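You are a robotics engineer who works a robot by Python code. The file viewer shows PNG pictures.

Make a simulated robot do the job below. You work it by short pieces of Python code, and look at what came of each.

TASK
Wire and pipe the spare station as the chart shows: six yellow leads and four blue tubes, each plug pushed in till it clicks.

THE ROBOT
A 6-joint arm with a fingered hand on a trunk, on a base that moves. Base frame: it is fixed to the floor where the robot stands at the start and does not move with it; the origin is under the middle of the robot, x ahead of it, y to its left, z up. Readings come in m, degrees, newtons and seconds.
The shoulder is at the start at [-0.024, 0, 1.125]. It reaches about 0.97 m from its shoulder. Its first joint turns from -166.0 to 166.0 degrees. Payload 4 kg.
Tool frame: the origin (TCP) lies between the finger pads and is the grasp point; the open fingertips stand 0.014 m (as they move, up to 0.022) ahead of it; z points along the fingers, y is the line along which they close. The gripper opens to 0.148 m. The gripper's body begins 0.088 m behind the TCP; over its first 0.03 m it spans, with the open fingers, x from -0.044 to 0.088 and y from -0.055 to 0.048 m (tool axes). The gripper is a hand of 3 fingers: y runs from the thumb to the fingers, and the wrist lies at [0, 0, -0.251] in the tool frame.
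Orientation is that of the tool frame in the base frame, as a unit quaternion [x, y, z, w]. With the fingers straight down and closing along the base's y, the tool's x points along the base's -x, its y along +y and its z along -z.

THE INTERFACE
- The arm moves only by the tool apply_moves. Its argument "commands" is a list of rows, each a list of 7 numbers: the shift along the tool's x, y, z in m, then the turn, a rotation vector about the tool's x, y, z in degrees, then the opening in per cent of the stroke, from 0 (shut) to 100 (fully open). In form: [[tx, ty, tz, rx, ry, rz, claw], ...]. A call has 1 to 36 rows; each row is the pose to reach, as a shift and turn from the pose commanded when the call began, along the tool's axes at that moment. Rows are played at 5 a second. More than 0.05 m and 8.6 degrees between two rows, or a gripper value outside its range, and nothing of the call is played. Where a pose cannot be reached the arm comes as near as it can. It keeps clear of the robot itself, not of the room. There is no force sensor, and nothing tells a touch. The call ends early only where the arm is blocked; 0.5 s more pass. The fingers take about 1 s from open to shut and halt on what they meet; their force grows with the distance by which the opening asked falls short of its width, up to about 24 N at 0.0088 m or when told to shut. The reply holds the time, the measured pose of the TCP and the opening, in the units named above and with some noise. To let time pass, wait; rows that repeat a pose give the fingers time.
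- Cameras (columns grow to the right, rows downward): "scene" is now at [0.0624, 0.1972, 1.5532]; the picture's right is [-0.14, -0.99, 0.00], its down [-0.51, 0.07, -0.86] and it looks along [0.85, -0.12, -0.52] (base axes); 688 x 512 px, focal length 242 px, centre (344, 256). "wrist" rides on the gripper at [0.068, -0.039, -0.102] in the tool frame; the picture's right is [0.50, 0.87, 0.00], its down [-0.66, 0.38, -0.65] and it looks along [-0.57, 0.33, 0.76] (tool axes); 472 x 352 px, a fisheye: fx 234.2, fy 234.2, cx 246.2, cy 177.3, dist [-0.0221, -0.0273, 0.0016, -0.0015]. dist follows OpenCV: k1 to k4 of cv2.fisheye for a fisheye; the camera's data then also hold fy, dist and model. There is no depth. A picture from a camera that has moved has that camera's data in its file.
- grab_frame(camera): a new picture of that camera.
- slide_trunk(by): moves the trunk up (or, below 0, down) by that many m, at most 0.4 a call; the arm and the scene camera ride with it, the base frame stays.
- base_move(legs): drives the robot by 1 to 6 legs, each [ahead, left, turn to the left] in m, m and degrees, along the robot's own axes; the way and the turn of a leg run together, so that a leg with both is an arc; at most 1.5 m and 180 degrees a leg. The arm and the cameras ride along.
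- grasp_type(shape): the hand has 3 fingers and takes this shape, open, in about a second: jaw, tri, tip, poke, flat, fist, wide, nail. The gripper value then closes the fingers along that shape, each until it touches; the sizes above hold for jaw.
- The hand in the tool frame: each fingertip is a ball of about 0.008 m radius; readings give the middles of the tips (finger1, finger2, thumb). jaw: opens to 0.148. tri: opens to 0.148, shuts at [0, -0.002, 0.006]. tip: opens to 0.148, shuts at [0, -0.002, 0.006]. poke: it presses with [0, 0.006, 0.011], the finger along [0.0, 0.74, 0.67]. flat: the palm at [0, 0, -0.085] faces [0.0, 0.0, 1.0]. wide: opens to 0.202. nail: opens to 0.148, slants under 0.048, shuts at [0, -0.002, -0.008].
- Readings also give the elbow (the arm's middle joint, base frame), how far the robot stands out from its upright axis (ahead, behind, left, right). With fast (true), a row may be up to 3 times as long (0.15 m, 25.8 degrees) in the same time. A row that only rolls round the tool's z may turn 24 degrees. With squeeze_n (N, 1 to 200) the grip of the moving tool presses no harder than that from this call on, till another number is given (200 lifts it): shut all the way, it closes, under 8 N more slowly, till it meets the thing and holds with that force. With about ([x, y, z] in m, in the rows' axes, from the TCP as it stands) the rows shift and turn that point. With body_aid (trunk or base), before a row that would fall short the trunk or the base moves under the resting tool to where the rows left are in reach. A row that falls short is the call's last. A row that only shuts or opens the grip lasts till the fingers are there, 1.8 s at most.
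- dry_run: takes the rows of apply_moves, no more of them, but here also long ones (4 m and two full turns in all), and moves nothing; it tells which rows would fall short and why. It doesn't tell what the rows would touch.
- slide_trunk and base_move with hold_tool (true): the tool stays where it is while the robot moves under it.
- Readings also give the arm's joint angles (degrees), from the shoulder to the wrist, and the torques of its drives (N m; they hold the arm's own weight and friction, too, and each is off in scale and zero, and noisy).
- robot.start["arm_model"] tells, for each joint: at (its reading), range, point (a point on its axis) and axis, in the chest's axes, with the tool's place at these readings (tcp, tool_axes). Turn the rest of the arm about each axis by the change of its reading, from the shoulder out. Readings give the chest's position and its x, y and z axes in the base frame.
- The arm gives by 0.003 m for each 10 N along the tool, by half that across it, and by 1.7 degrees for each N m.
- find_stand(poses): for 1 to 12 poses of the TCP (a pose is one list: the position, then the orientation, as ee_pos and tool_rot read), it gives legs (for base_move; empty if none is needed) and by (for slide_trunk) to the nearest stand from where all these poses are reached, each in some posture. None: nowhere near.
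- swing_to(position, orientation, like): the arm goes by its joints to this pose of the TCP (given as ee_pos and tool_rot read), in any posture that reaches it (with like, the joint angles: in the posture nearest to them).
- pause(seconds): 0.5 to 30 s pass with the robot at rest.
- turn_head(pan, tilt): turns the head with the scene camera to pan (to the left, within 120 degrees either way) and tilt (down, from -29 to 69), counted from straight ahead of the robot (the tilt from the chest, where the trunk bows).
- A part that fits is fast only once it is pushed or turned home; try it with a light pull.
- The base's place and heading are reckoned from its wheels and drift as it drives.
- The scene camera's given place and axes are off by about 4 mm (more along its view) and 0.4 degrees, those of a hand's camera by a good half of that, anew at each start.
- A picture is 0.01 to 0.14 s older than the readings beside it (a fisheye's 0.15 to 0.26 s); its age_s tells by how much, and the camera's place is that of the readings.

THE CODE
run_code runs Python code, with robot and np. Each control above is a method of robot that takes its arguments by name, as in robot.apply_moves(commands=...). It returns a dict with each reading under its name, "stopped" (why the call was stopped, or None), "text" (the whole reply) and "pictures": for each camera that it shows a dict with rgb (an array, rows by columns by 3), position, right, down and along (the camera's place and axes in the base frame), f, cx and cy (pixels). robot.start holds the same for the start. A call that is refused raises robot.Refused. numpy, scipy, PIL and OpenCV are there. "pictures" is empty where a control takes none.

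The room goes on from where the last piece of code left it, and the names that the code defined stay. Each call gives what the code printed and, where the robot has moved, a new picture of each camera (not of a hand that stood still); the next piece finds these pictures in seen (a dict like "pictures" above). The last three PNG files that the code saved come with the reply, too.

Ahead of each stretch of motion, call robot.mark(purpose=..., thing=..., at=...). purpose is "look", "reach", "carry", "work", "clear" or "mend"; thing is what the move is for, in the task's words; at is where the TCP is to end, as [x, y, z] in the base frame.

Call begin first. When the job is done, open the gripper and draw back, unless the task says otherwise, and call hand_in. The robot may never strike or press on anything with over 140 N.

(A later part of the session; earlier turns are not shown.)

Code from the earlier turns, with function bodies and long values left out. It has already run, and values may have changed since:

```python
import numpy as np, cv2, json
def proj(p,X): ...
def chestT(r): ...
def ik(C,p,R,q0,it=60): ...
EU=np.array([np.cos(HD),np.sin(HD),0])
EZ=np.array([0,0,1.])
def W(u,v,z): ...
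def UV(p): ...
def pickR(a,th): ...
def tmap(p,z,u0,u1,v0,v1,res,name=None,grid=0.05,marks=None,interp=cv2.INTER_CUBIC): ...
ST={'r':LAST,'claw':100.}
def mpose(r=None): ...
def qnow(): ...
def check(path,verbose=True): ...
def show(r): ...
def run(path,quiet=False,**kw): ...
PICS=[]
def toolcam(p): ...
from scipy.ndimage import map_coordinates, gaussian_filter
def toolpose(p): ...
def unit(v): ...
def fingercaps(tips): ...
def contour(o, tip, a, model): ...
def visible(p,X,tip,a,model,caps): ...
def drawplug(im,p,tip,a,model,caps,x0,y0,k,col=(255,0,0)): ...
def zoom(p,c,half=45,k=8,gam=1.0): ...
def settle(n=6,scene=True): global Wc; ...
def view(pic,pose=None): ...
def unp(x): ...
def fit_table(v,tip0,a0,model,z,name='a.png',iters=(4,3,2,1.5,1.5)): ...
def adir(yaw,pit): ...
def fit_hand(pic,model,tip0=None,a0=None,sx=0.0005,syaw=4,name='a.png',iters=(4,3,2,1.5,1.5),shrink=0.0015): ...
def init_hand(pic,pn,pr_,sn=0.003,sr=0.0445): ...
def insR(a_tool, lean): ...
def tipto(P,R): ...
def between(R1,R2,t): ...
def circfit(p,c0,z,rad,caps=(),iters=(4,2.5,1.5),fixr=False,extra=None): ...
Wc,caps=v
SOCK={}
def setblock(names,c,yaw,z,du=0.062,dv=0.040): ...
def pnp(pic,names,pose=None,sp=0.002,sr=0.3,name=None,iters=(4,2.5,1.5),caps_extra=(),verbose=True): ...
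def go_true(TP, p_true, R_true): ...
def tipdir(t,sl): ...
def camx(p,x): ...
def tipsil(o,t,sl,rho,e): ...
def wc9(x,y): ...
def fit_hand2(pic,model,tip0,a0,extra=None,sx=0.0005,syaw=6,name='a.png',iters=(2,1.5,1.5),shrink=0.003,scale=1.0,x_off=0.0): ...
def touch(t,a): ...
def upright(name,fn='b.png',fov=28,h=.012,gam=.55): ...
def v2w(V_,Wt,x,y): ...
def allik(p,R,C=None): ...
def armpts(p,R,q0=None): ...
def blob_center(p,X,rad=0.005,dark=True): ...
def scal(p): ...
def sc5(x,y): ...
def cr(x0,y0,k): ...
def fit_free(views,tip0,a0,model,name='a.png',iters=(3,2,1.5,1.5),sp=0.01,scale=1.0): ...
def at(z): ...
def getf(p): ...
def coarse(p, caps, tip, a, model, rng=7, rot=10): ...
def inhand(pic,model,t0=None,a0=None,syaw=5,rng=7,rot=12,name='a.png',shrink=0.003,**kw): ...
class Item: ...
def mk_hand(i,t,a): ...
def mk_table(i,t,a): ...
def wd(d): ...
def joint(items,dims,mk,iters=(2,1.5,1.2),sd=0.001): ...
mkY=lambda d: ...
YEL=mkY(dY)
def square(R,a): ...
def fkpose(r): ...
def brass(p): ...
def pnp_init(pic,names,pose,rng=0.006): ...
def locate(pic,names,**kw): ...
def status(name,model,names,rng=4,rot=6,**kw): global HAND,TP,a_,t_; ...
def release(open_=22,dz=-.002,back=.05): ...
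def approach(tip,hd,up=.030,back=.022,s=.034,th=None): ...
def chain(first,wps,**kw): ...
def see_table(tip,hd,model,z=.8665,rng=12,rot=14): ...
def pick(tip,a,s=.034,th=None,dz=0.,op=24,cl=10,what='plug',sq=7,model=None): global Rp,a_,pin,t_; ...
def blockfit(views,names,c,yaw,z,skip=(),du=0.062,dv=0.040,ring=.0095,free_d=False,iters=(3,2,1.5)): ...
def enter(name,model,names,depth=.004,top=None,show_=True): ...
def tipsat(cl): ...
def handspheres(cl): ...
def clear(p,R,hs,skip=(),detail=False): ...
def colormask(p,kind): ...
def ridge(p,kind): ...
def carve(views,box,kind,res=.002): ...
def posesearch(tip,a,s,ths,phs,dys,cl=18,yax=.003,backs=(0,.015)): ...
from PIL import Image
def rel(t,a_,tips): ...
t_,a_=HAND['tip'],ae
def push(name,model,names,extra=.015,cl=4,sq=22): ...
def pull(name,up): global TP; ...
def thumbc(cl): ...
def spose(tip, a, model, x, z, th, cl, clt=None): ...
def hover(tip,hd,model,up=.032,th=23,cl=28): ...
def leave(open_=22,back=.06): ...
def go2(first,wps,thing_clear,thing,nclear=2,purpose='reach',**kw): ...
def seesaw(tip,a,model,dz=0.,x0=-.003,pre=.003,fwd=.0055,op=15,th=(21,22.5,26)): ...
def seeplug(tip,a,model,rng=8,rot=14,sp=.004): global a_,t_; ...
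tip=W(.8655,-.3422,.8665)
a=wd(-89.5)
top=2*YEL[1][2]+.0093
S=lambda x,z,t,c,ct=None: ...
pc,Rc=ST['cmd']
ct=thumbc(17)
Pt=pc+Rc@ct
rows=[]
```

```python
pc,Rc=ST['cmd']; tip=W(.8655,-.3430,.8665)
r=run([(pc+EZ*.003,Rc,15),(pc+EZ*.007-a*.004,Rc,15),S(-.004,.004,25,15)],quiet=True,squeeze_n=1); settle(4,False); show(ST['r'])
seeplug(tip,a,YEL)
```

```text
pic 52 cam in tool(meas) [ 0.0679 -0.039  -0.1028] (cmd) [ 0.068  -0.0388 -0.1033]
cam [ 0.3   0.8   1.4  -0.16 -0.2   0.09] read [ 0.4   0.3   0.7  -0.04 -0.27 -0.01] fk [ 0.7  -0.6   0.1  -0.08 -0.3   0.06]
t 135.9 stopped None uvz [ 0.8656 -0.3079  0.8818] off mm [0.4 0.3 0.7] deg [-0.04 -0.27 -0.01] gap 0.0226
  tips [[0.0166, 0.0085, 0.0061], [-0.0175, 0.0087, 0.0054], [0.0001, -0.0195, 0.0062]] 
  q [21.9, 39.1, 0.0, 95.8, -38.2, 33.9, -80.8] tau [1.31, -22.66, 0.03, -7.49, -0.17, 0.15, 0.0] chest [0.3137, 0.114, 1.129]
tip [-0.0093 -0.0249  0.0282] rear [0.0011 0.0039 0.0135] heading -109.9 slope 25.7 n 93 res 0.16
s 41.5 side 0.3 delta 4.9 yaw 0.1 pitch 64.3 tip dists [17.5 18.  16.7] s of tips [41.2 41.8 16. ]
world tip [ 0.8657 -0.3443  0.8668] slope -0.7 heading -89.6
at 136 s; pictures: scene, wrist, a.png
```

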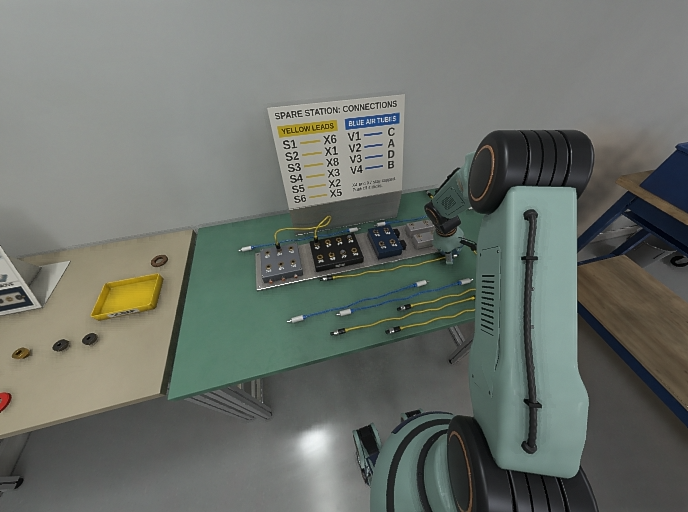

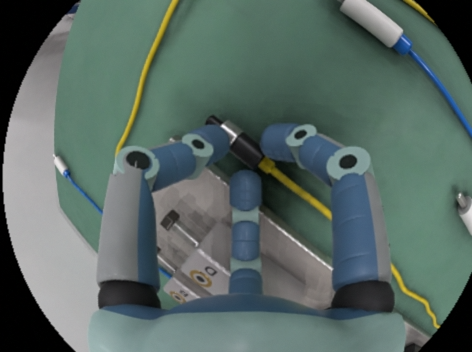

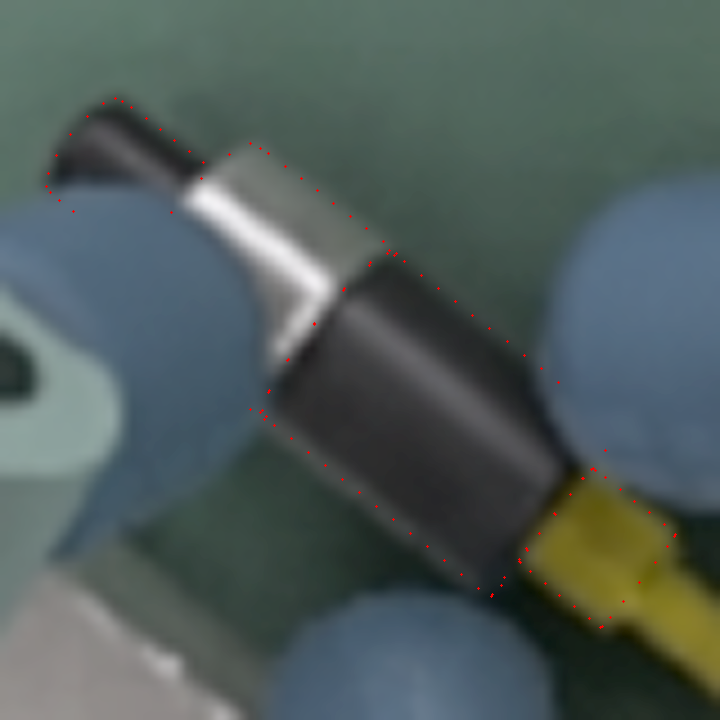

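```python
tip=W(.8656,-.3450,.8665)
r=run([S(-.004,.0005,25,15),S(-.004,-.0016,25,15),S(-.0022,-.0016,26,15),S(-.0004,-.0016,27,15),S(.0012,-.0016,27.5,15)],quiet=True); settle(4,False); show(ST['r'])
seeplug(tip+a*.001-EZ*.0065,unit(a-EZ*.3),YEL,rot=10)
```

```text
pic 53 cam in tool(meas) [ 0.0687 -0.0387 -0.1018] (cmd) [ 0.0682 -0.0397 -0.1061]
cam [ 0.1   2.3   4.2   0.21 -0.16  0.34] read [ 0.9   2.    4.5   0.3  -0.16  0.3 ] fk [ 1.5   0.7   3.9   0.2  -0.29  0.36]
t 137.9 stopped None uvz [ 0.8663 -0.3137  0.8791] off mm [0.9 2.  4.5] deg [ 0.3  -0.16  0.3 ] gap 0.0222
  tips [[0.0164, 0.0087, 0.0049], [-0.0153, 0.009, 0.0051], [0.0001, -0.0202, 0.0062]] 
  q [21.6, 39.8, 0.0, 96.0, -43.0, 33.7, -76.5] tau [1.78, -18.92, -0.12, -5.25, -0.07, -0.22, -0.01] chest [0.3142, 0.114, 1.1291]
tip [-0.0103 -0.0207  0.0244] rear [0.0023 0.006  0.0077] heading -115.1 slope 29.5 n 92 res 0.23
s 37.4 side -0.2 delta 1.2 yaw -4.4 pitch 60.4 tip dists [16.1 15.7 14.6] s of tips [38.6 36.3 11.6]
world tip [ 0.8681 -0.3474  0.8635] slope -2.1 heading -85.1
at 138 s; pictures: scene, wrist, a.png
```

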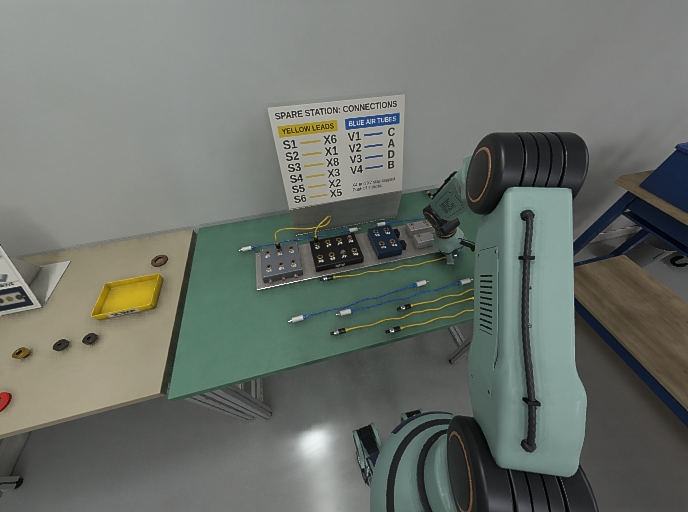

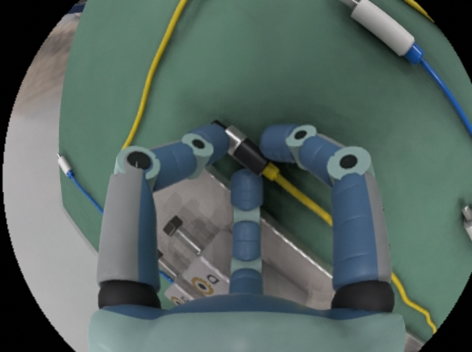

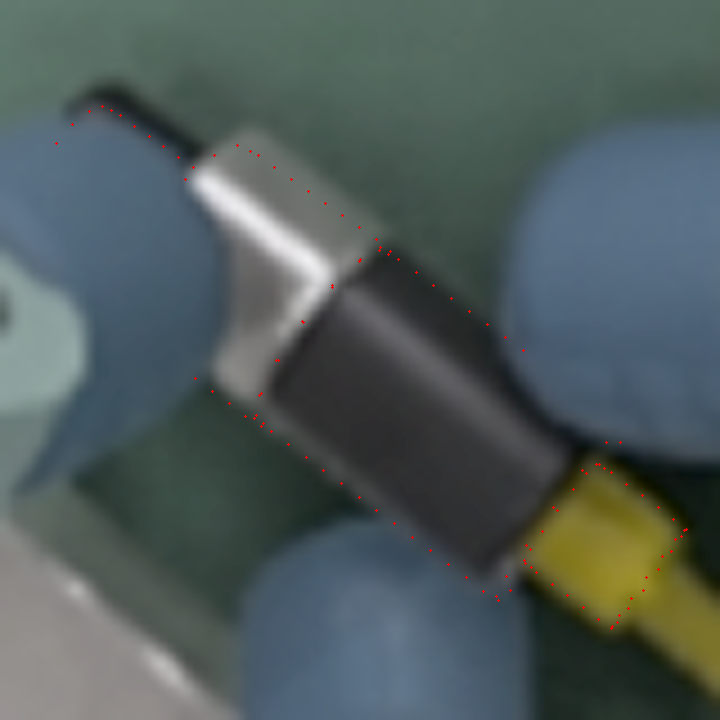

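```python
def escore(p,caps,t,a_,model):
    im=np.sqrt(getf(p)+8)*16; X,T,I=contour(np.array(p['position']),t,a_,model); v=visible(p,X,t,a_,model,caps); X=X[v]; T=T[v]
    uv=proj(p,X); t2=proj(p,X+T*1e-4)-uv; t2/=np.linalg.norm(t2,axis=1)[:,None]; nr=np.c_[-t2[:,1],t2[:,0]]
    P1=uv+nr*.7; P2=uv-nr*.7
    g=np.sqrt(sum((map_coordinates(im[...,k],[P1[:,1],P1[:,0]],order=1,mode='nearest')-map_coordinates(im[...,k],[P2[:,1],P2[:,0]],order=1,mode='nearest'))**2 for k in range(3)))
    return np.sqrt(np.minimum(g,70)).mean()
import io,contextlib
def quiet(f,*a,**k):
    with contextlib.redirect_stdout(io.StringIO()): return f(*a,**k)
def seeplug(tip,a,model,slopes=(0,6,12,18),rng=6,rot=4,sp=.003,pic=None,dz=-.0035):
    global t_,a_
    pic=pic or PICS[-1]; pc,Rc=pic['cmd']; pt=toolcam(pic['W']); pt.pop('_f',None); tips=pic['r']['fingertips']
    caps=[(A,B,rad-.003*(i%3==0)) for i,(A,B,rad) in enumerate(fingercaps(tips))]; out=[]; ah=unit(a*[1,1,0]); s0,rr=model[0][1],model[1][2]
    for sl in np.radians(slopes):
        aw=ah*np.cos(sl)-EZ*np.sin(sl); piv=tip-ah*s0; piv=np.array([piv[0],piv[1],.8605+dz]); tw=piv+rr*(EZ*np.cos(sl)+ah*np.sin(sl))+aw*s0
        t1,a1=coarse(pt,caps,Rc.T@(tw-pc),Rc.T@aw,model,rng,rot)
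        t1,a1=quiet(fit_free,[(pt,caps)],t1,a1,model,name=None,sp=sp,iters=(2,1.5,1.5)); out.append((escore(pt,caps,t1,a1,model),t1,a1))
    print([round(o[0],2) for o in out]); _,t_,a_=max(out,key=lambda o:o[0])
    im,xa,ya=zoom(pt,proj(pt,t_-a_*.025),40,9,.7); drawplug(im,pt,t_,a_,model,caps,xa,ya,9); Image.fromarray(im).save('a.png')
    rel(t_,a_,tips); aw=UV(Rc@a_)
    print('world tip',np.round(UV(pc+Rc@t_),4),'slope %.1f heading %.1f'%(np.degrees(np.arcsin(aw[2])),np.degrees(np.arctan2(aw[1],aw[0]))))
for i in(46,50,51,53): seeplug(W(.8655,-.343,.8665),a,YEL,pic=PICS[i])
```

```text
[np.float32(4.61), np.float32(4.82), np.float32(4.81), np.float32(4.81)]
s 37.5 side -1.2 delta -4.5 yaw 1.4 pitch 55.3 tip dists [17.9 15.5 12.7] s of tips [37.2 37.8  9.8]
world tip [ 0.8652 -0.3412  0.8632] slope -12.2 heading -91.4
[np.float32(5.13), np.float32(5.17), np.float32(5.38), np.float32(5.38)]
s 38.6 side 0.0 delta -5.2 yaw -3.3 pitch 53.4 tip dists [17.9 18.  13.5] s of tips [39.1 38.1 13.1]
world tip [ 0.8676 -0.3436  0.8625] slope -13.1 heading -86.1
[np.float32(5.58), np.float32(5.59), np.float32(5.64), np.float32(5.64)]
s 30.7 side 0.1 delta -0.7 yaw -0.6 pitch 55.6 tip dists [14.7 14.9 13.7] s of tips [30.7 30.7  8.7]
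world tip [ 0.8655 -0.3452  0.863 ] slope -8.4 heading -88.9
[np.float32(5.36), np.float32(5.38), np.float32(5.39), np.float32(4.65)]
s 37.4 side -0.1 delta 1.1 yaw -2.0 pitch 59.1 tip dists [15.9 15.8 15. ] s of tips [37.9 36.9 11.9]
world tip [ 0.8664 -0.3474  0.8628] slope -3.4 heading -87.5
at 138 s; pictures: a.png
```

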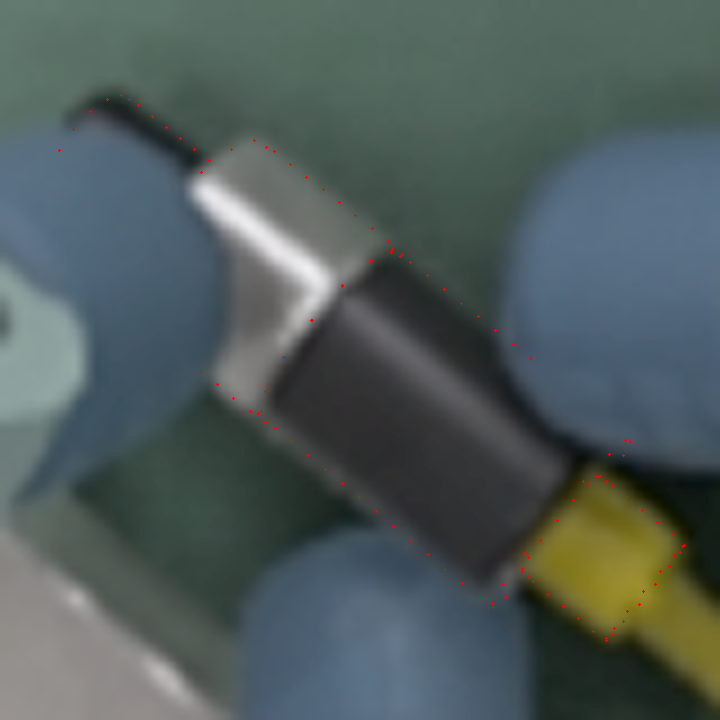

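```python
v44=view(PICS[44]); 
A=tmap(v44[0],.903,.88,1.06,-.38,-.18,.00025,None,grid=.01)
B=tmap(v44[0],.8665,.88,1.06,-.38,-.18,.00025,None,grid=.01)
Image.fromarray(np.hstack([A,B])).save('a.png')
Sx=scal(PICS[44]['S']); tmap(Sx,.903,.86,1.10,-.38,.38,.0005,'b.png',grid=.02)
```

```text
at 138 s; pictures: a.png, b.png
```

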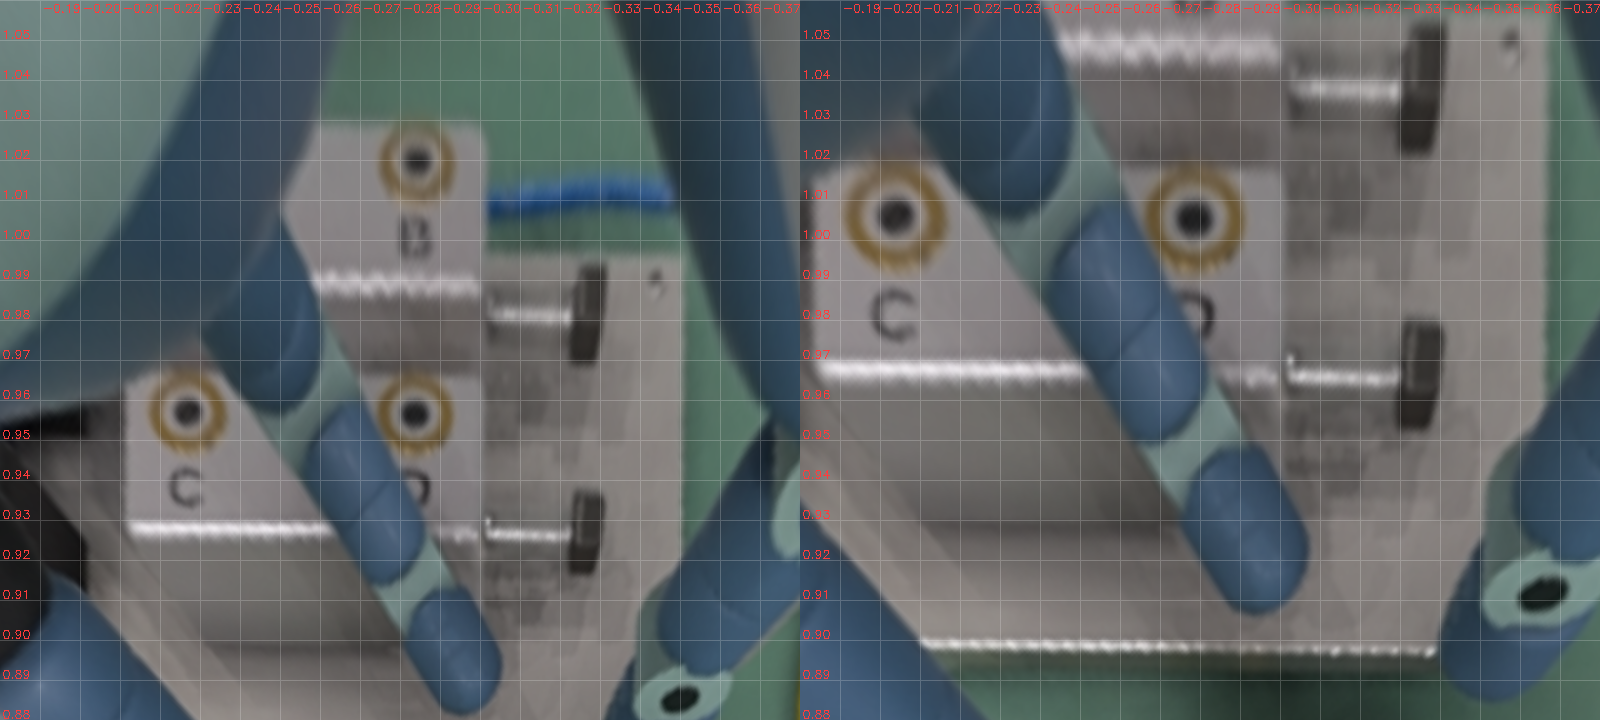

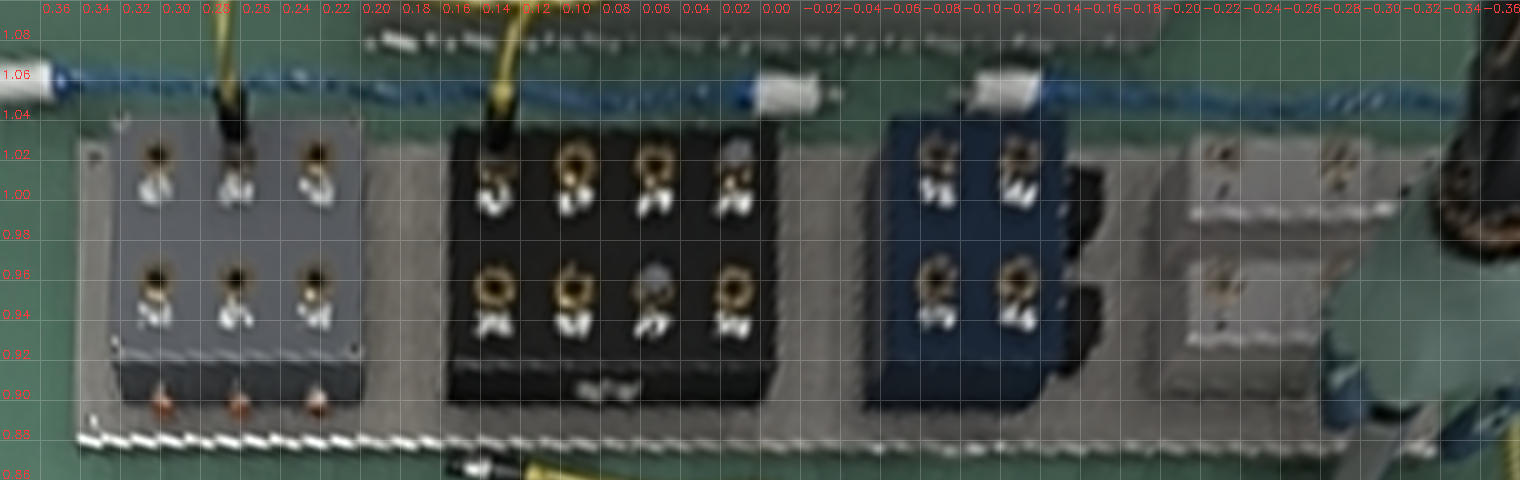

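```python
MID=np.array([0,.0075,.0043])
def seatpose(face,v,ztop,du,dz=0.,lean=38,L=180,h=.0112):
    R=insR(adir(0,np.radians(lean)),L); return W(face+du,v,ztop+h+dz)-R@MID,R
pc,Rc=ST['cmd']; FACE=(.9275,-.256,.903)
p1,Rs=seatpose(*FACE,-.020,.004); p2,_=seatpose(*FACE,-.013)
first=[(pc,Rc,8)]
path=chain(first,[(pc+EZ*.025,Rc,8),(p1+EZ*.018-EU*.012,between(Rc,Rs,.85),8),(p1,Rs,8),(p2,Rs,8)],vmax=.03,wmax=8,smooth=.012)
check(path); hs=handspheres(9)
for p,R,c_ in path: print(np.round(UV(p),3),np.round(UV(p+R@(MID+adir(0,1.)*.037)),3),clear(p,R,hs,detail=True)[:2])
```

```text
rows 18 max err 0.0 end q [  33.   32.  112.  102.   24. -127.] min [  22.   28.   95.  -44.   22. -127.] max [ 34.  40. 113. 102.  35. -76.] max step [ 1.  2.  2. 15.  2.  9.]
[ 0.865 -0.316  0.875] [ 0.866 -0.348  0.864] [(-1.3, 'table', 'f0'), (5.6, 'plate', 'f1')]
[ 0.865 -0.316  0.886] [ 0.866 -0.348  0.875] [(10.2, 'table', 'f0'), (14.4, 'plate', 'f1')]
[ 0.866 -0.313  0.901] [ 0.865 -0.345  0.889] [(22.5, 'cyl', 'f1'), (24.9, 'table', 'f0')]
[ 0.868 -0.308  0.904] [ 0.865 -0.339  0.89 ] [(23.3, 'cyl', 'f1'), (27.5, 'table', 'f0')]
[ 0.87  -0.303  0.907] [ 0.865 -0.333  0.891] [(23.9, 'cyl', 'f1'), (30.3, 'table', 'f0')]
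[ 0.872 -0.298  0.91 ] [ 0.865 -0.326  0.892] [(24.3, 'cyl', 'f1'), (33.3, 'table', 'f0')]
[ 0.873 -0.293  0.913] [ 0.865 -0.319  0.893] [(25.7, 'cyl', 'f1'), (36.4, 'table', 'f0')]
[ 0.875 -0.288  0.916] [ 0.866 -0.312  0.893] [(28.0, 'cyl', 'f1'), (39.8, 'table', 'f0')]
[ 0.877 -0.283  0.919] [ 0.867 -0.304  0.894] [(29.7, 'cyl', 'f1'), (43.4, 'table', 'f0')]
[ 0.879 -0.278  0.922] [ 0.868 -0.297  0.895] [(30.5, 'cyl', 'f1'), (47.1, 'table', 'f0')]
[ 0.881 -0.273  0.925] [ 0.87  -0.289  0.897] [(31.5, 'cyl', 'f1'), (48.9, 'table', 'f2')]
[ 0.883 -0.268  0.928] [ 0.872 -0.281  0.898] [(33.0, 'cyl', 'f1'), (50.4, 'table', 'f2')]
[ 0.884 -0.263  0.931] [ 0.875 -0.273  0.9  ] [(34.6, 'cyl', 'f1'), (52.1, 'table', 'f2')]
[ 0.886 -0.258  0.934] [ 0.878 -0.265  0.901] [(36.5, 'cyl', 'f1'), (53.8, 'table', 'f2')]
[ 0.89  -0.256  0.93 ] [ 0.883 -0.26   0.897] [(32.3, 'cyl', 'f1'), (48.8, 'plate', 'f2')]
[ 0.895 -0.256  0.923] [ 0.89  -0.258  0.89 ] [(24.5, 'cyl', 'f1'), (39.2, 'plate', 'f2')]
[ 0.899 -0.256  0.917] [ 0.895 -0.256  0.884] [(18.2, 'cyl', 'f1'), (31.9, 'plate', 'f2')]
[ 0.906 -0.256  0.913] [ 0.902 -0.256  0.879] [(10.3, 'cyl', 'f0'), (25.4, 'plate', 'f2')]
at 138 s; pictures: none, as the robot has not moved
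```

```python
robot.mark(purpose="carry",thing="yellow plug for S4: to the cylinder's face, to seat it in the fingers",at=[float(x) for x in p2])
r=run(path,quiet=True,squeeze_n=5); settle(4,False); show(ST['r'])
ae=adir(0,np.radians(56)); t_,a_=inhand(PICS[-1],YEL,MID+ae*.0365+np.array([0,ae[2],-ae[1]])*.002,ae,rng=7,rot=12); rel(t_,a_,ST['r']['fingertips'])
tmap(Wc,.903,.88,1.06,-.36,-.16,.00025,'b.png',grid=.01)
```

```text
pic 54 cam in tool(meas) [ 0.0676 -0.038  -0.1023] (cmd) [ 0.0688 -0.0391 -0.1034]
cam [-1.    0.8   1.2  -0.03  0.09 -0.04] read [-1.7   0.9   0.2   0.03 -0.05 -0.19] fk [-0.3   0.6   0.2  -0.01 -0.01 -0.18]
t 142.6 stopped None uvz [ 0.9042 -0.2551  0.9132] off mm [-1.7  0.9  0.2] deg [ 0.03 -0.05 -0.19] gap 0.0136
  tips [[0.0127, 0.0041, 0.0046], [-0.0131, 0.0061, 0.006], [0.0003, -0.0114, 0.0044]] 
  q [33.3, 32.1, 0.0, 112.5, 101.8, 23.6, -127.5] tau [1.38, -20.81, -0.2, -7.31, 0.13, 0.61, 0.03] chest [0.3139, 0.1148, 1.1288]
in hand: tip [ -2.4 -21.7  28.8] yaw,pitch [-4.2 54.5] pinch s 35.6 side 0.1 delta 3.6 n 69 res 0.16
s 35.6 side 0.1 delta 3.6 yaw -4.2 pitch 54.5 tip dists [13.4 13.5 13.9] s of tips [36.1 35.  22.7]
at 143 s; pictures: scene, wrist, a.png, b.png
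```

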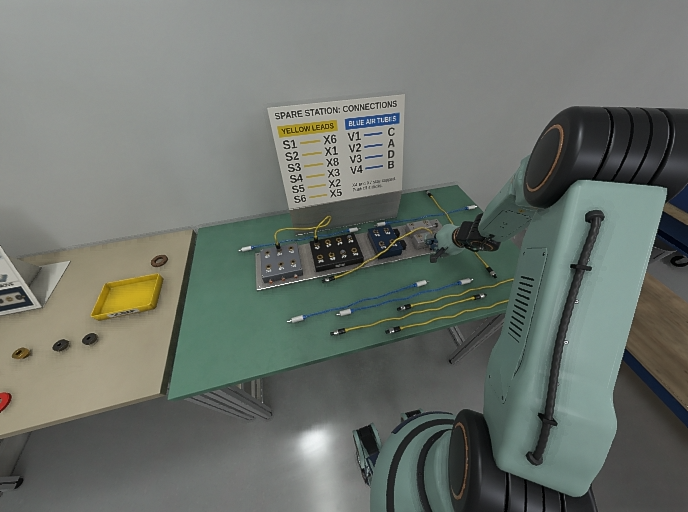

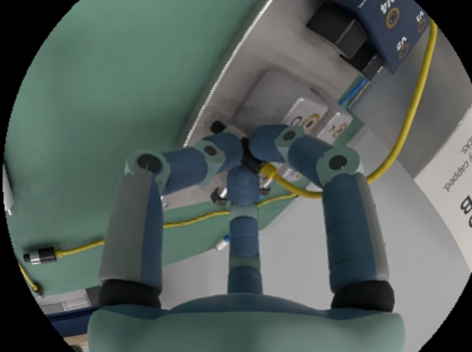

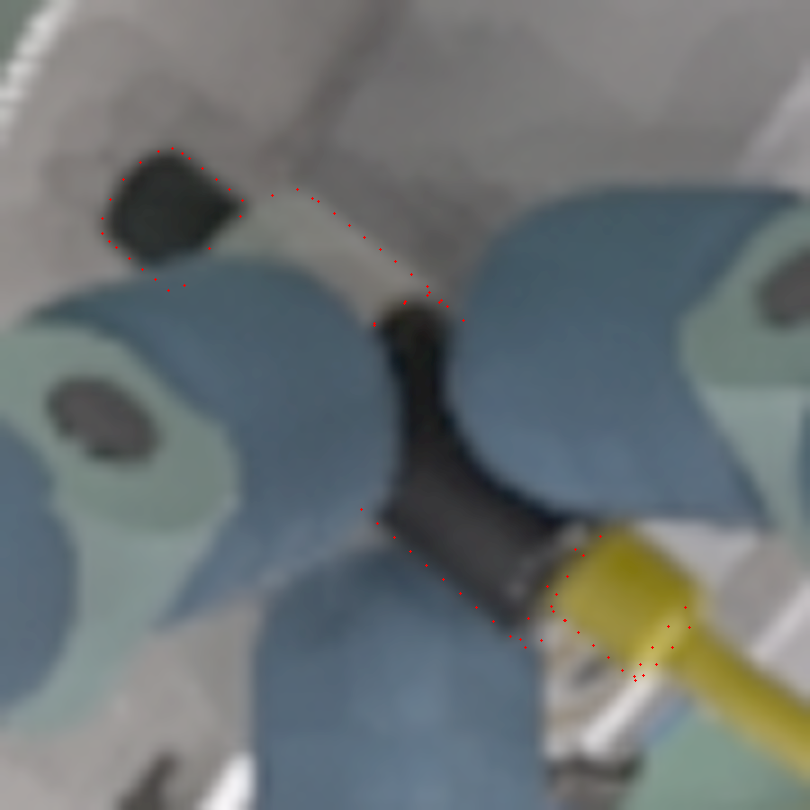

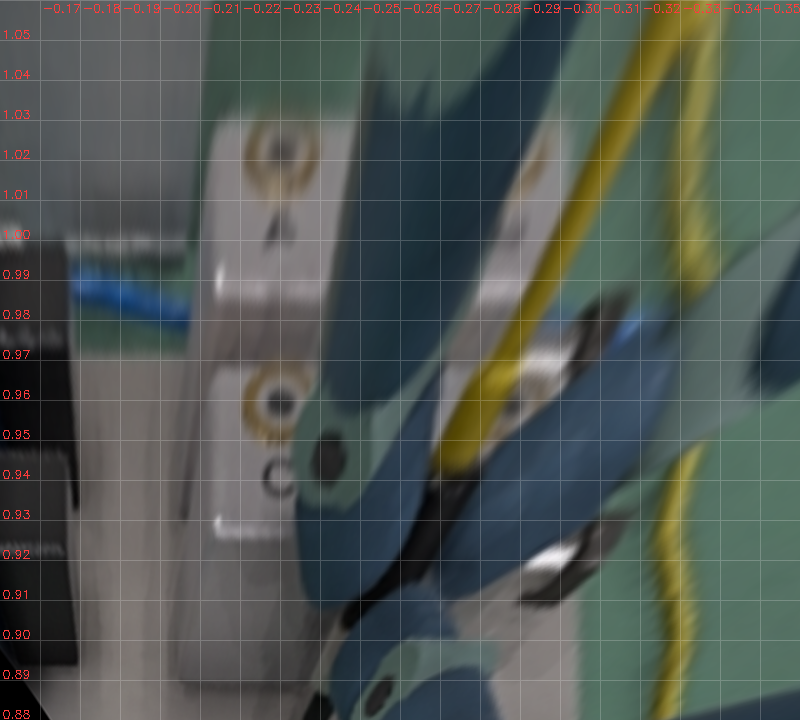

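```python
FACE=(.929,-.256,.903); SP=lambda du,c=8,dz=.0005:(*seatpose(*FACE,du,dz),c)
robot.mark(purpose="work",thing="seat the yellow plug in the fingers against the cylinder's face",at=[float(x) for x in SP(-.001)[0]])
run([SP(-.010),SP(-.007)],quiet=True,squeeze_n=5)
r=run([SP(-.0045),SP(-.0025),SP(-.001)],quiet=True,squeeze_n=2); settle(4,False); show(ST['r'])
ae=adir(0,np.radians(40)); t_,a_=inhand(PICS[-1],YEL,MID+ae*.0355-np.array([0,ae[2],-ae[1]])*.004,ae,rng=7,rot=12); rel(t_,a_,ST['r']['fingertips'])
```

```text
pic 55 cam in tool(meas) [ 0.068  -0.0383 -0.1029] (cmd) [ 0.0674 -0.0423 -0.1072]
cam [-6.3  -0.9   1.9  -0.12  0.35 -0.17] read [-6.3  -0.9   0.3   0.09  0.31 -0.2 ] fk [-6.5   0.3   2.6  -0.08  0.25 -0.11]
t 144.8 stopped None uvz [ 0.9131 -0.2569  0.9138] off mm [-6.3 -0.9  0.3] deg [ 0.09  0.31 -0.2 ] gap 0.0146
  tips [[0.0138, 0.0033, 0.0053], [-0.0132, 0.0045, 0.0051], [0.0003, -0.015, 0.0056]] 
  q [32.7, 32.7, 0.0, 110.5, 98.5, 22.8, -123.6] tau [-2.73, -22.36, -0.07, -14.39, 0.79, 2.11, 0.1] chest [0.3111, 0.1147, 1.1299]
in hand: tip [ -1.7 -21.4  32.1] yaw,pitch [-2.6 40.2] pinch s 37.0 side -0.3 delta -1.9 n 70 res 0.29
s 37.0 side -0.3 delta -1.9 yaw -2.6 pitch 40.2 tip dists [14.  13.3 12.3] s of tips [37.1 36.8 24.5]
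at 145 s; pictures: scene, wrist, a.png
```

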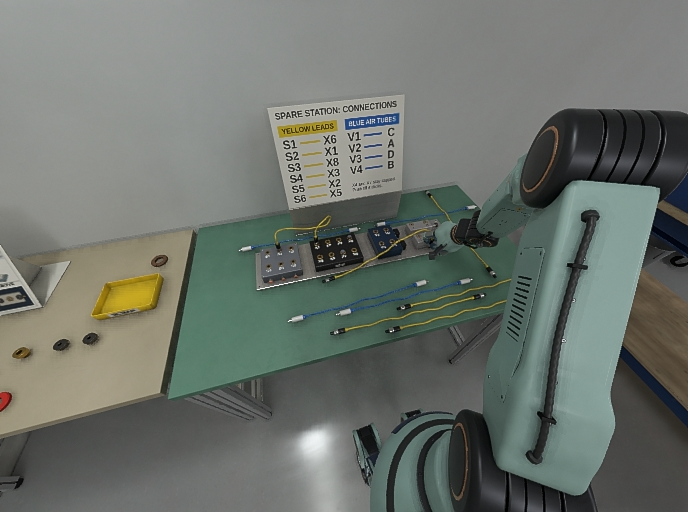

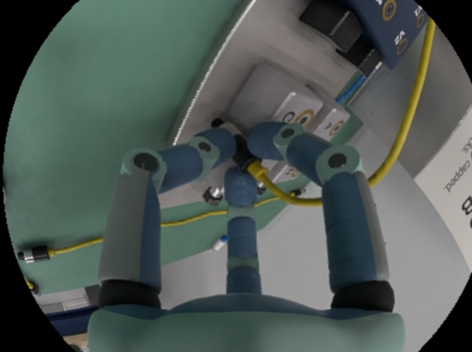

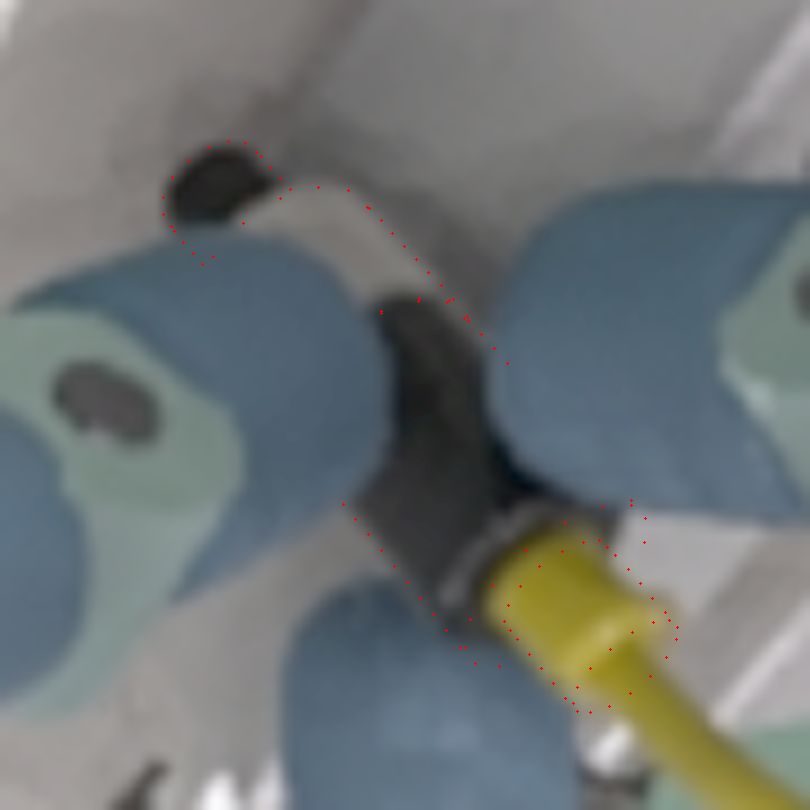

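```python
run([SP(-.002,13.5),SP(-.003,13.5)],quiet=True,squeeze_n=15); print(ST['r']['fingertips'],ST['r']['finger_gap'],np.round(UV(mpose(ST['r'])[0]-ST['cmd'][0])*1000,1))
r=run([SP(-.003,5),SP(-.008,5,.001),SP(-.014,5,.004)],quiet=True,squeeze_n=15); settle(4,False); show(ST['r'])
def inhand2(pic,model,pits=(5,15,25,35),s=.036,name='a.png',d0=-.004):
    tips=np.array(pic['r']['fingertips']); mid=(tips[0]+tips[1])/2; p=toolcam(pic['W']); p.pop('_f',None)
    caps=[(A,B,rad-.003*(i%3==0)) for i,(A,B,rad) in enumerate(fingercaps(tips))]; out=[]
    for pi in pits:
        a0=adir(0,np.radians(pi)); t0=mid+a0*s+np.array([0,a0[2],-a0[1]])*d0
        t1,a1=quiet(inhand,pic,model,t0,a0,rng=6,rot=8,name=None); out.append((escore(p,caps,t1,a1,model),t1,a1))
    print([round(float(o[0]),2) for o in out]); _,t1,a1=max(out,key=lambda o:o[0])
    return fit_hand2(pic,model,t1,a1,syaw=5,name=name,iters=(1.5,1.5))
t_,a_=inhand2(PICS[-1],YEL); rel(t_,a_,ST['r']['fingertips'])
```

```text
[[0.0158, 0.0034, 0.0043], [-0.0145, 0.0043, 0.0042], [-0.0009, -0.0186, 0.0064]] 0.021 [-2.6 -0.1  2.2]
pic 56 cam in tool(meas) [ 0.0685 -0.04   -0.1019] (cmd) [ 0.0694 -0.0391 -0.1017]
cam [ 0.1   1.5  -0.1   0.08 -0.02 -0.06] read [ 0.5   0.6   0.3  -0.03  0.04 -0.22] fk [-1.1  -0.3   0.3  -0.   -0.   -0.15]
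t 147.7 stopped None uvz [ 0.907  -0.2554  0.9173] off mm [0.5 0.6 0.3] deg [-0.03  0.04 -0.22] gap 0.0167
  tips [[0.0108, 0.005, 0.0035], [-0.0112, 0.0055, 0.0042], [0.0001, -0.0139, 0.004]] 
  q [33.3, 31.7, 0.0, 112.3, 100.4, 23.5, -126.0] tau [1.32, -20.25, -0.13, -7.33, 0.21, 0.62, 0.07] chest [0.3129, 0.1138, 1.129]
[3.36, 3.21, 3.45, 3.57]
in hand: tip [ -4.2 -19.6  29.5] yaw,pitch [-5.7 41.4] pinch s 35.9 side -0.4 delta -1.6 n 34 res 0.38
s 35.9 side -0.4 delta -1.6 yaw -5.7 pitch 41.4 tip dists [11.5 10.6 12.8] s of tips [37.1 34.7 23.2]
at 148 s; pictures: scene, wrist, a.png
```

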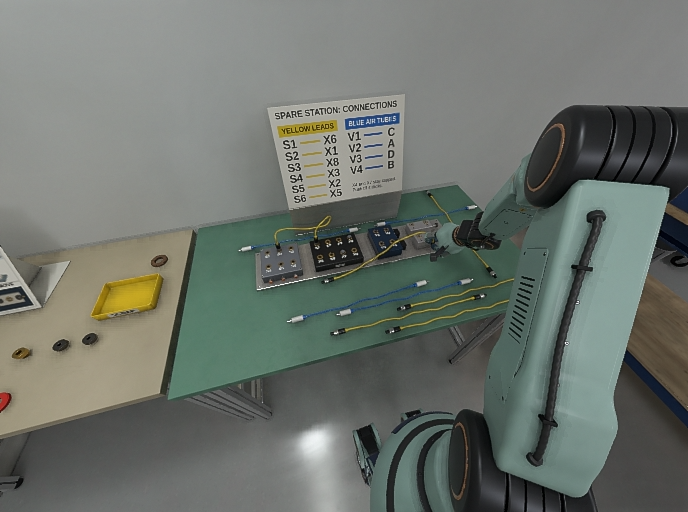

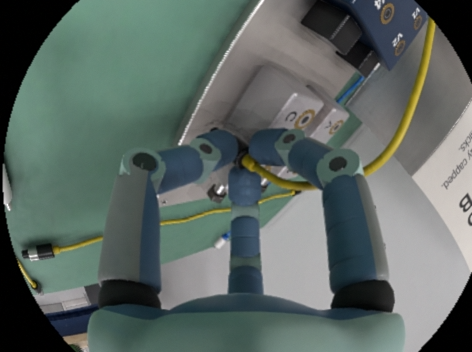

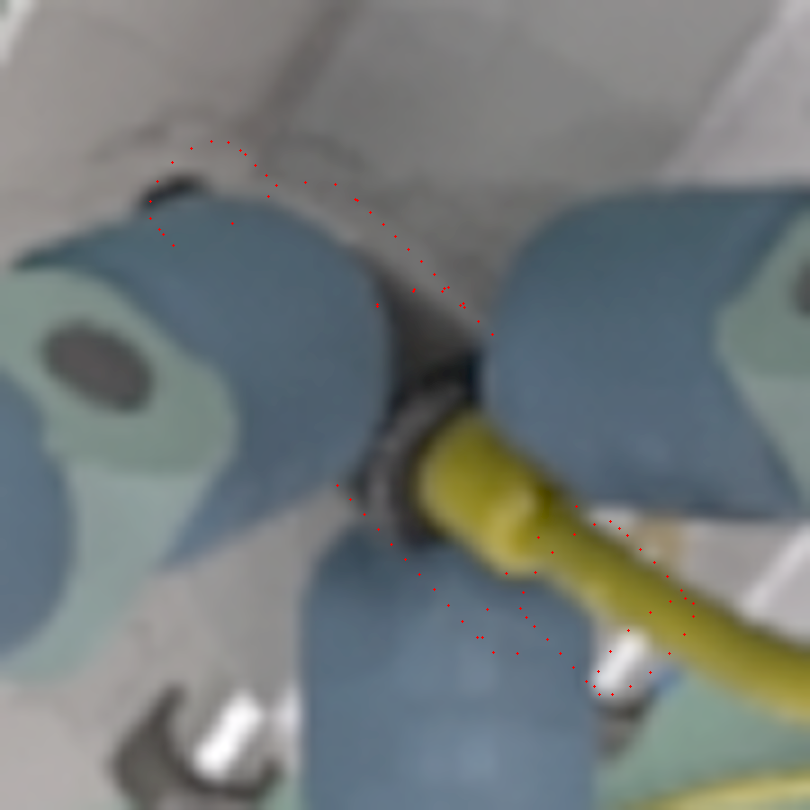

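```python
t_,a_=inhand2(PICS[-1],YEL,pits=(25,35,45,55),s=.044); rel(t_,a_,ST['r']['fingertips'])
pc,Rc=ST['cmd']; print(UV(pc+Rc@t_),UV(Rc@a_))
for i in(55,56):
    pc,Rc=PICS[i]['cmd']; pm=toolpose(PICS[i]['W'])[0]
    print([np.round(UV(pm+Rc@np.array(t)),4) for t in PICS[i]['r']['fingertips']])
ims=[]
for i in(54,55,56):
    im=np.clip(PICS[i]['W']['rgb'],0,255)[70:230,170:350]; ims.append(cv2.resize((255*(im/255.)**.7).astype(np.uint8),None,fx=3.4,fy=3.4,interpolation=cv2.INTER_CUBIC))
Image.fromarray(np.hstack(ims)).save('b.png')
```

```text
[3.04, 2.95, 3.95, 3.9]
in hand: tip [ -8.  -31.9  31.5] yaw,pitch [-9.6 52.3] pinch s 46.9 side 0.1 delta -0.8 n 46 res 0.21
s 46.9 side 0.1 delta -0.8 yaw -9.6 pitch 52.3 tip dists [10.8 11.  11.1] s of tips [48.8 45.1 31.9]
[ 0.90070982 -0.26399121  0.87254414] [-0.24303979 -0.16683866 -0.95556084]
[array([ 0.919 , -0.2431,  0.9132]), array([ 0.9198, -0.2701,  0.9141]), array([ 0.9048, -0.2566,  0.9017])]
[array([ 0.9126, -0.2437,  0.9172]), array([ 0.9134, -0.2657,  0.9169]), array([ 0.898 , -0.2544,  0.9051])]
at 148 s; pictures: a.png, b.png
```

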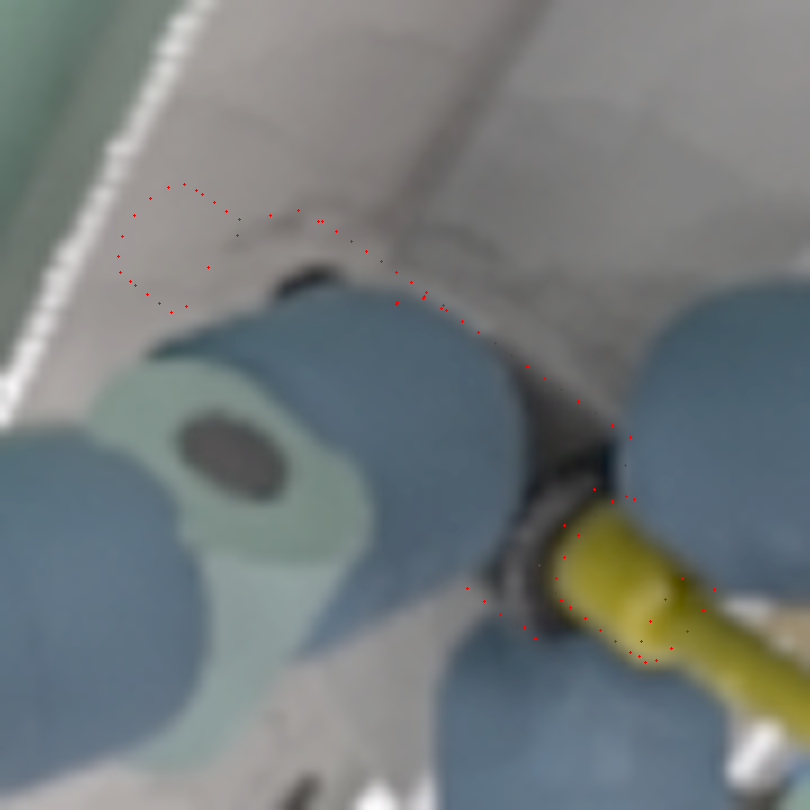

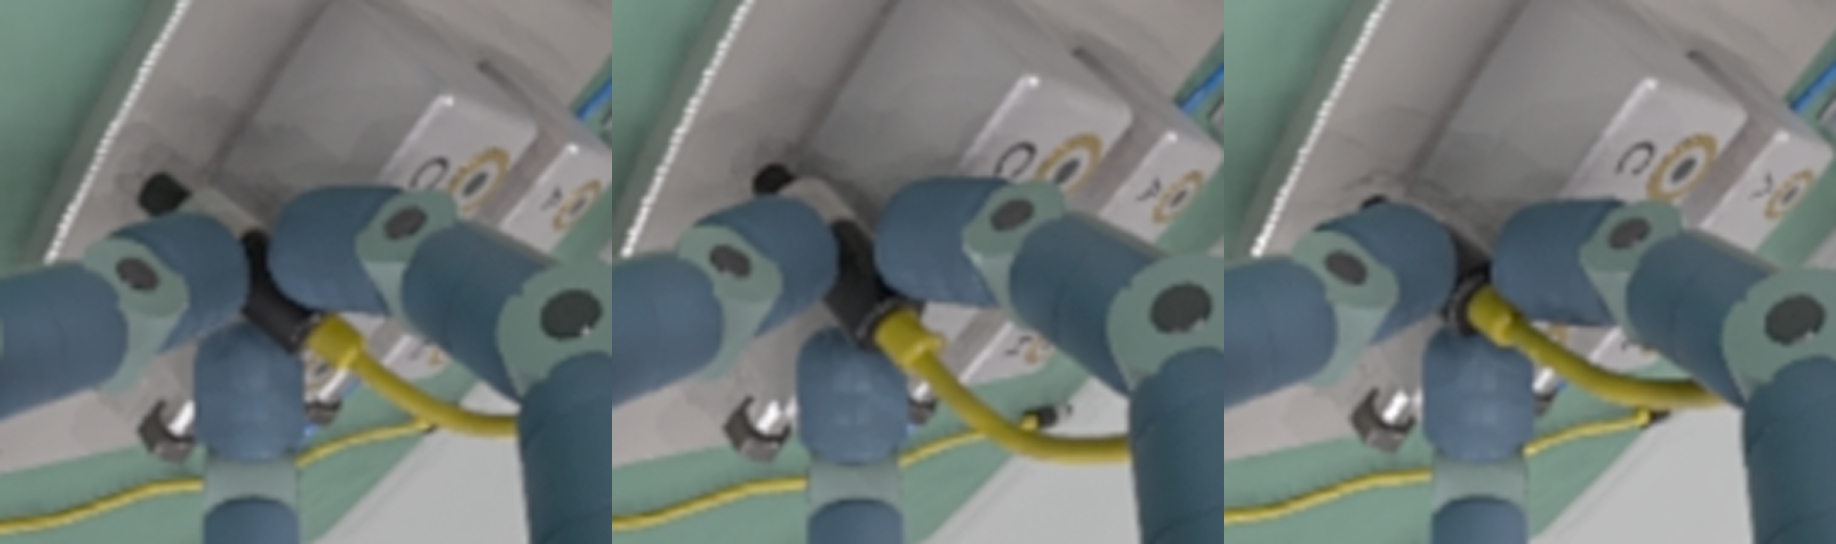

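```python
Cn=[['A','B'],['C','D']]; Vn=[['V1','V2'],['V3','V4']]
vs=[view(PICS[i]) for i in(44,49,52,54,56)]
xc=blockfit(vs,Cn,(.9845,-.2570),0,.906,du=.062,dv=.056,ring=.0092,free_d=True,iters=(3,2,1.5,1.5))
ims=[]
for i in(44,54,56):
    v=view(PICS[i])[0]; ims.append(tmap(v,xc[2],.90,1.05,-.32,-.19,.00022,None,grid=.01,marks=[UV(SOCK[k]) for k in 'ABCD']))
Image.fromarray(np.hstack(ims)).save('a.png')
print({k:np.round(UV(SOCK[k]),4) for k in 'ABCD'})
```

```text
centre [ 0.9841 -0.2565  0.9046] yaw -0.0094 ring 9.06 du,dv [61.51 55.35] n 267 med 0.78
{'A': array([ 1.0152, -0.2291,  0.9046]), 'B': array([ 1.0146, -0.2845,  0.9046]), 'C': array([ 0.9537, -0.2286,  0.9046]), 'D': array([ 0.9531, -0.2839,  0.9046])}
at 148 s; pictures: a.png
```

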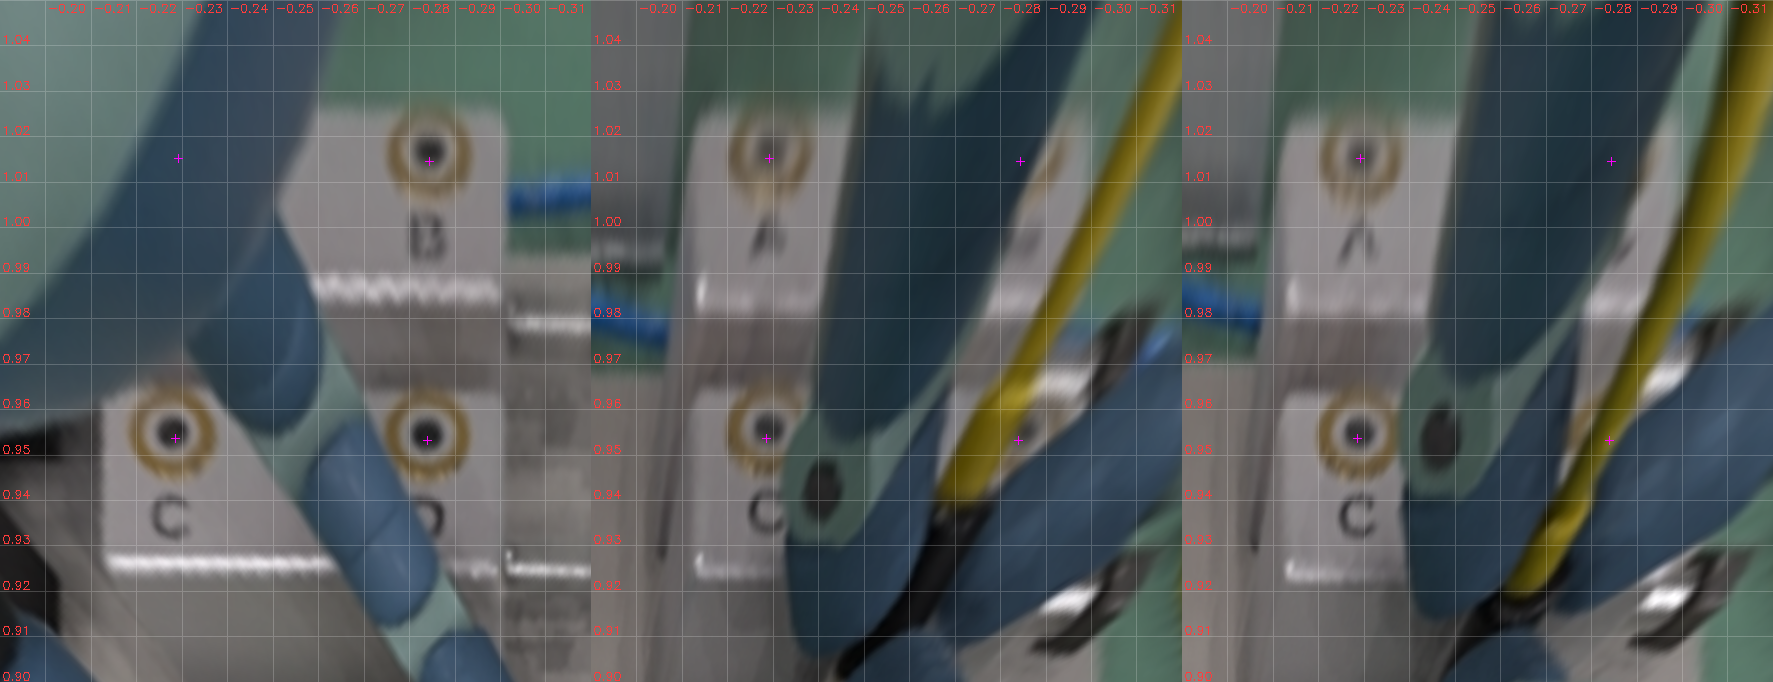

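```python
pic=PICS[56]; pt=toolcam(pic['W']); pt.pop('_f',None); tips=np.array(pic['r']['fingertips']); mid=(tips[0]+tips[1])/2
caps=[(A,B,rad-.003*(i%3==0)) for i,(A,B,rad) in enumerate(fingercaps(tips))]
x0,y0,k=195,105,10
im=np.clip(pic['W']['rgb'],0,255)[y0:y0+80,x0:x0+90]; big=np.ascontiguousarray(cv2.resize((255*(im/255.)**.6).astype(np.uint8),None,fx=k,fy=k,interpolation=cv2.INTER_CUBIC))
out=[]
for yaw in range(-30,1,3):
  for pit in range(30,61,3):
    a0=adir(np.radians(yaw),np.radians(pit)); nn=unit(np.cross(a0,[1,0,0]))
    for s in(.044,.0455,.047):
      for d in(-.004,-.0025,-.001,.0005):
        t0=mid+a0*s+nn*d; u=proj(pt,t0-a0*.002)
        if np.hypot(*(u-np.array([218,131])))>9: continue
        out.append((escore(pt,caps,t0,a0,YEL),yaw,pit,s,d,t0,a0))
out.sort(key=lambda o:-o[0])
for o in out[:8]: print(round(float(o[0]),2),o[1:5])
t_,a_=out[0][5:]; drawplug(big,pt,t_,a_,YEL,caps,x0,y0,k); Image.fromarray(big).save('a.png')
pc,Rc=ST['cmd']; print(UV(pc+Rc@t_),UV(Rc@a_)); rel(t_,a_,tips)
for L,cn in((135,(.9235,-.2125)),(225,(.9235,-.3015))):
    R=insR(adir(0,np.radians(38)),L); print(L,np.round(ik(chestT(ST['r']),W(cn[0],cn[1],.905),R,qnow())[0]),allik(W(cn[0],cn[1],.905),R))
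```

```text
4.98 (-18, 30, 0.0455, -0.0025)
4.94 (-18, 30, 0.047, -0.001)
4.93 (-18, 33, 0.047, -0.001)
4.92 (-18, 33, 0.0455, -0.001)
4.68 (-18, 33, 0.044, -0.001)
4.67 (-21, 30, 0.047, -0.001)
4.64 (-18, 36, 0.047, -0.001)
4.6 (-18, 33, 0.0455, -0.0025)
[ 0.91649671 -0.27026027  0.87396949] [ 0.13236148 -0.30901699 -0.9418009 ]
s 45.5 side 0.1 delta -2.4 yaw -18.0 pitch 30.0 tip dists [10.6 10.8 14.4] s of tips [49.1 41.9 36.4]
135 [  14.   30.  118.  164.    9. -172.] [array([ 13.,  32., 113.,  74., -19., -46.]), array([  13.,   32.,  113., -106.,   19.,  134.])]
225 [  42.   50.   77.   53.   59. -120.] [array([  42.,   50.,   77., -127.,  -59.,   60.]), array([  42.,   50.,   77.,   53.,   59., -120.])]
at 148 s; pictures: a.png
```

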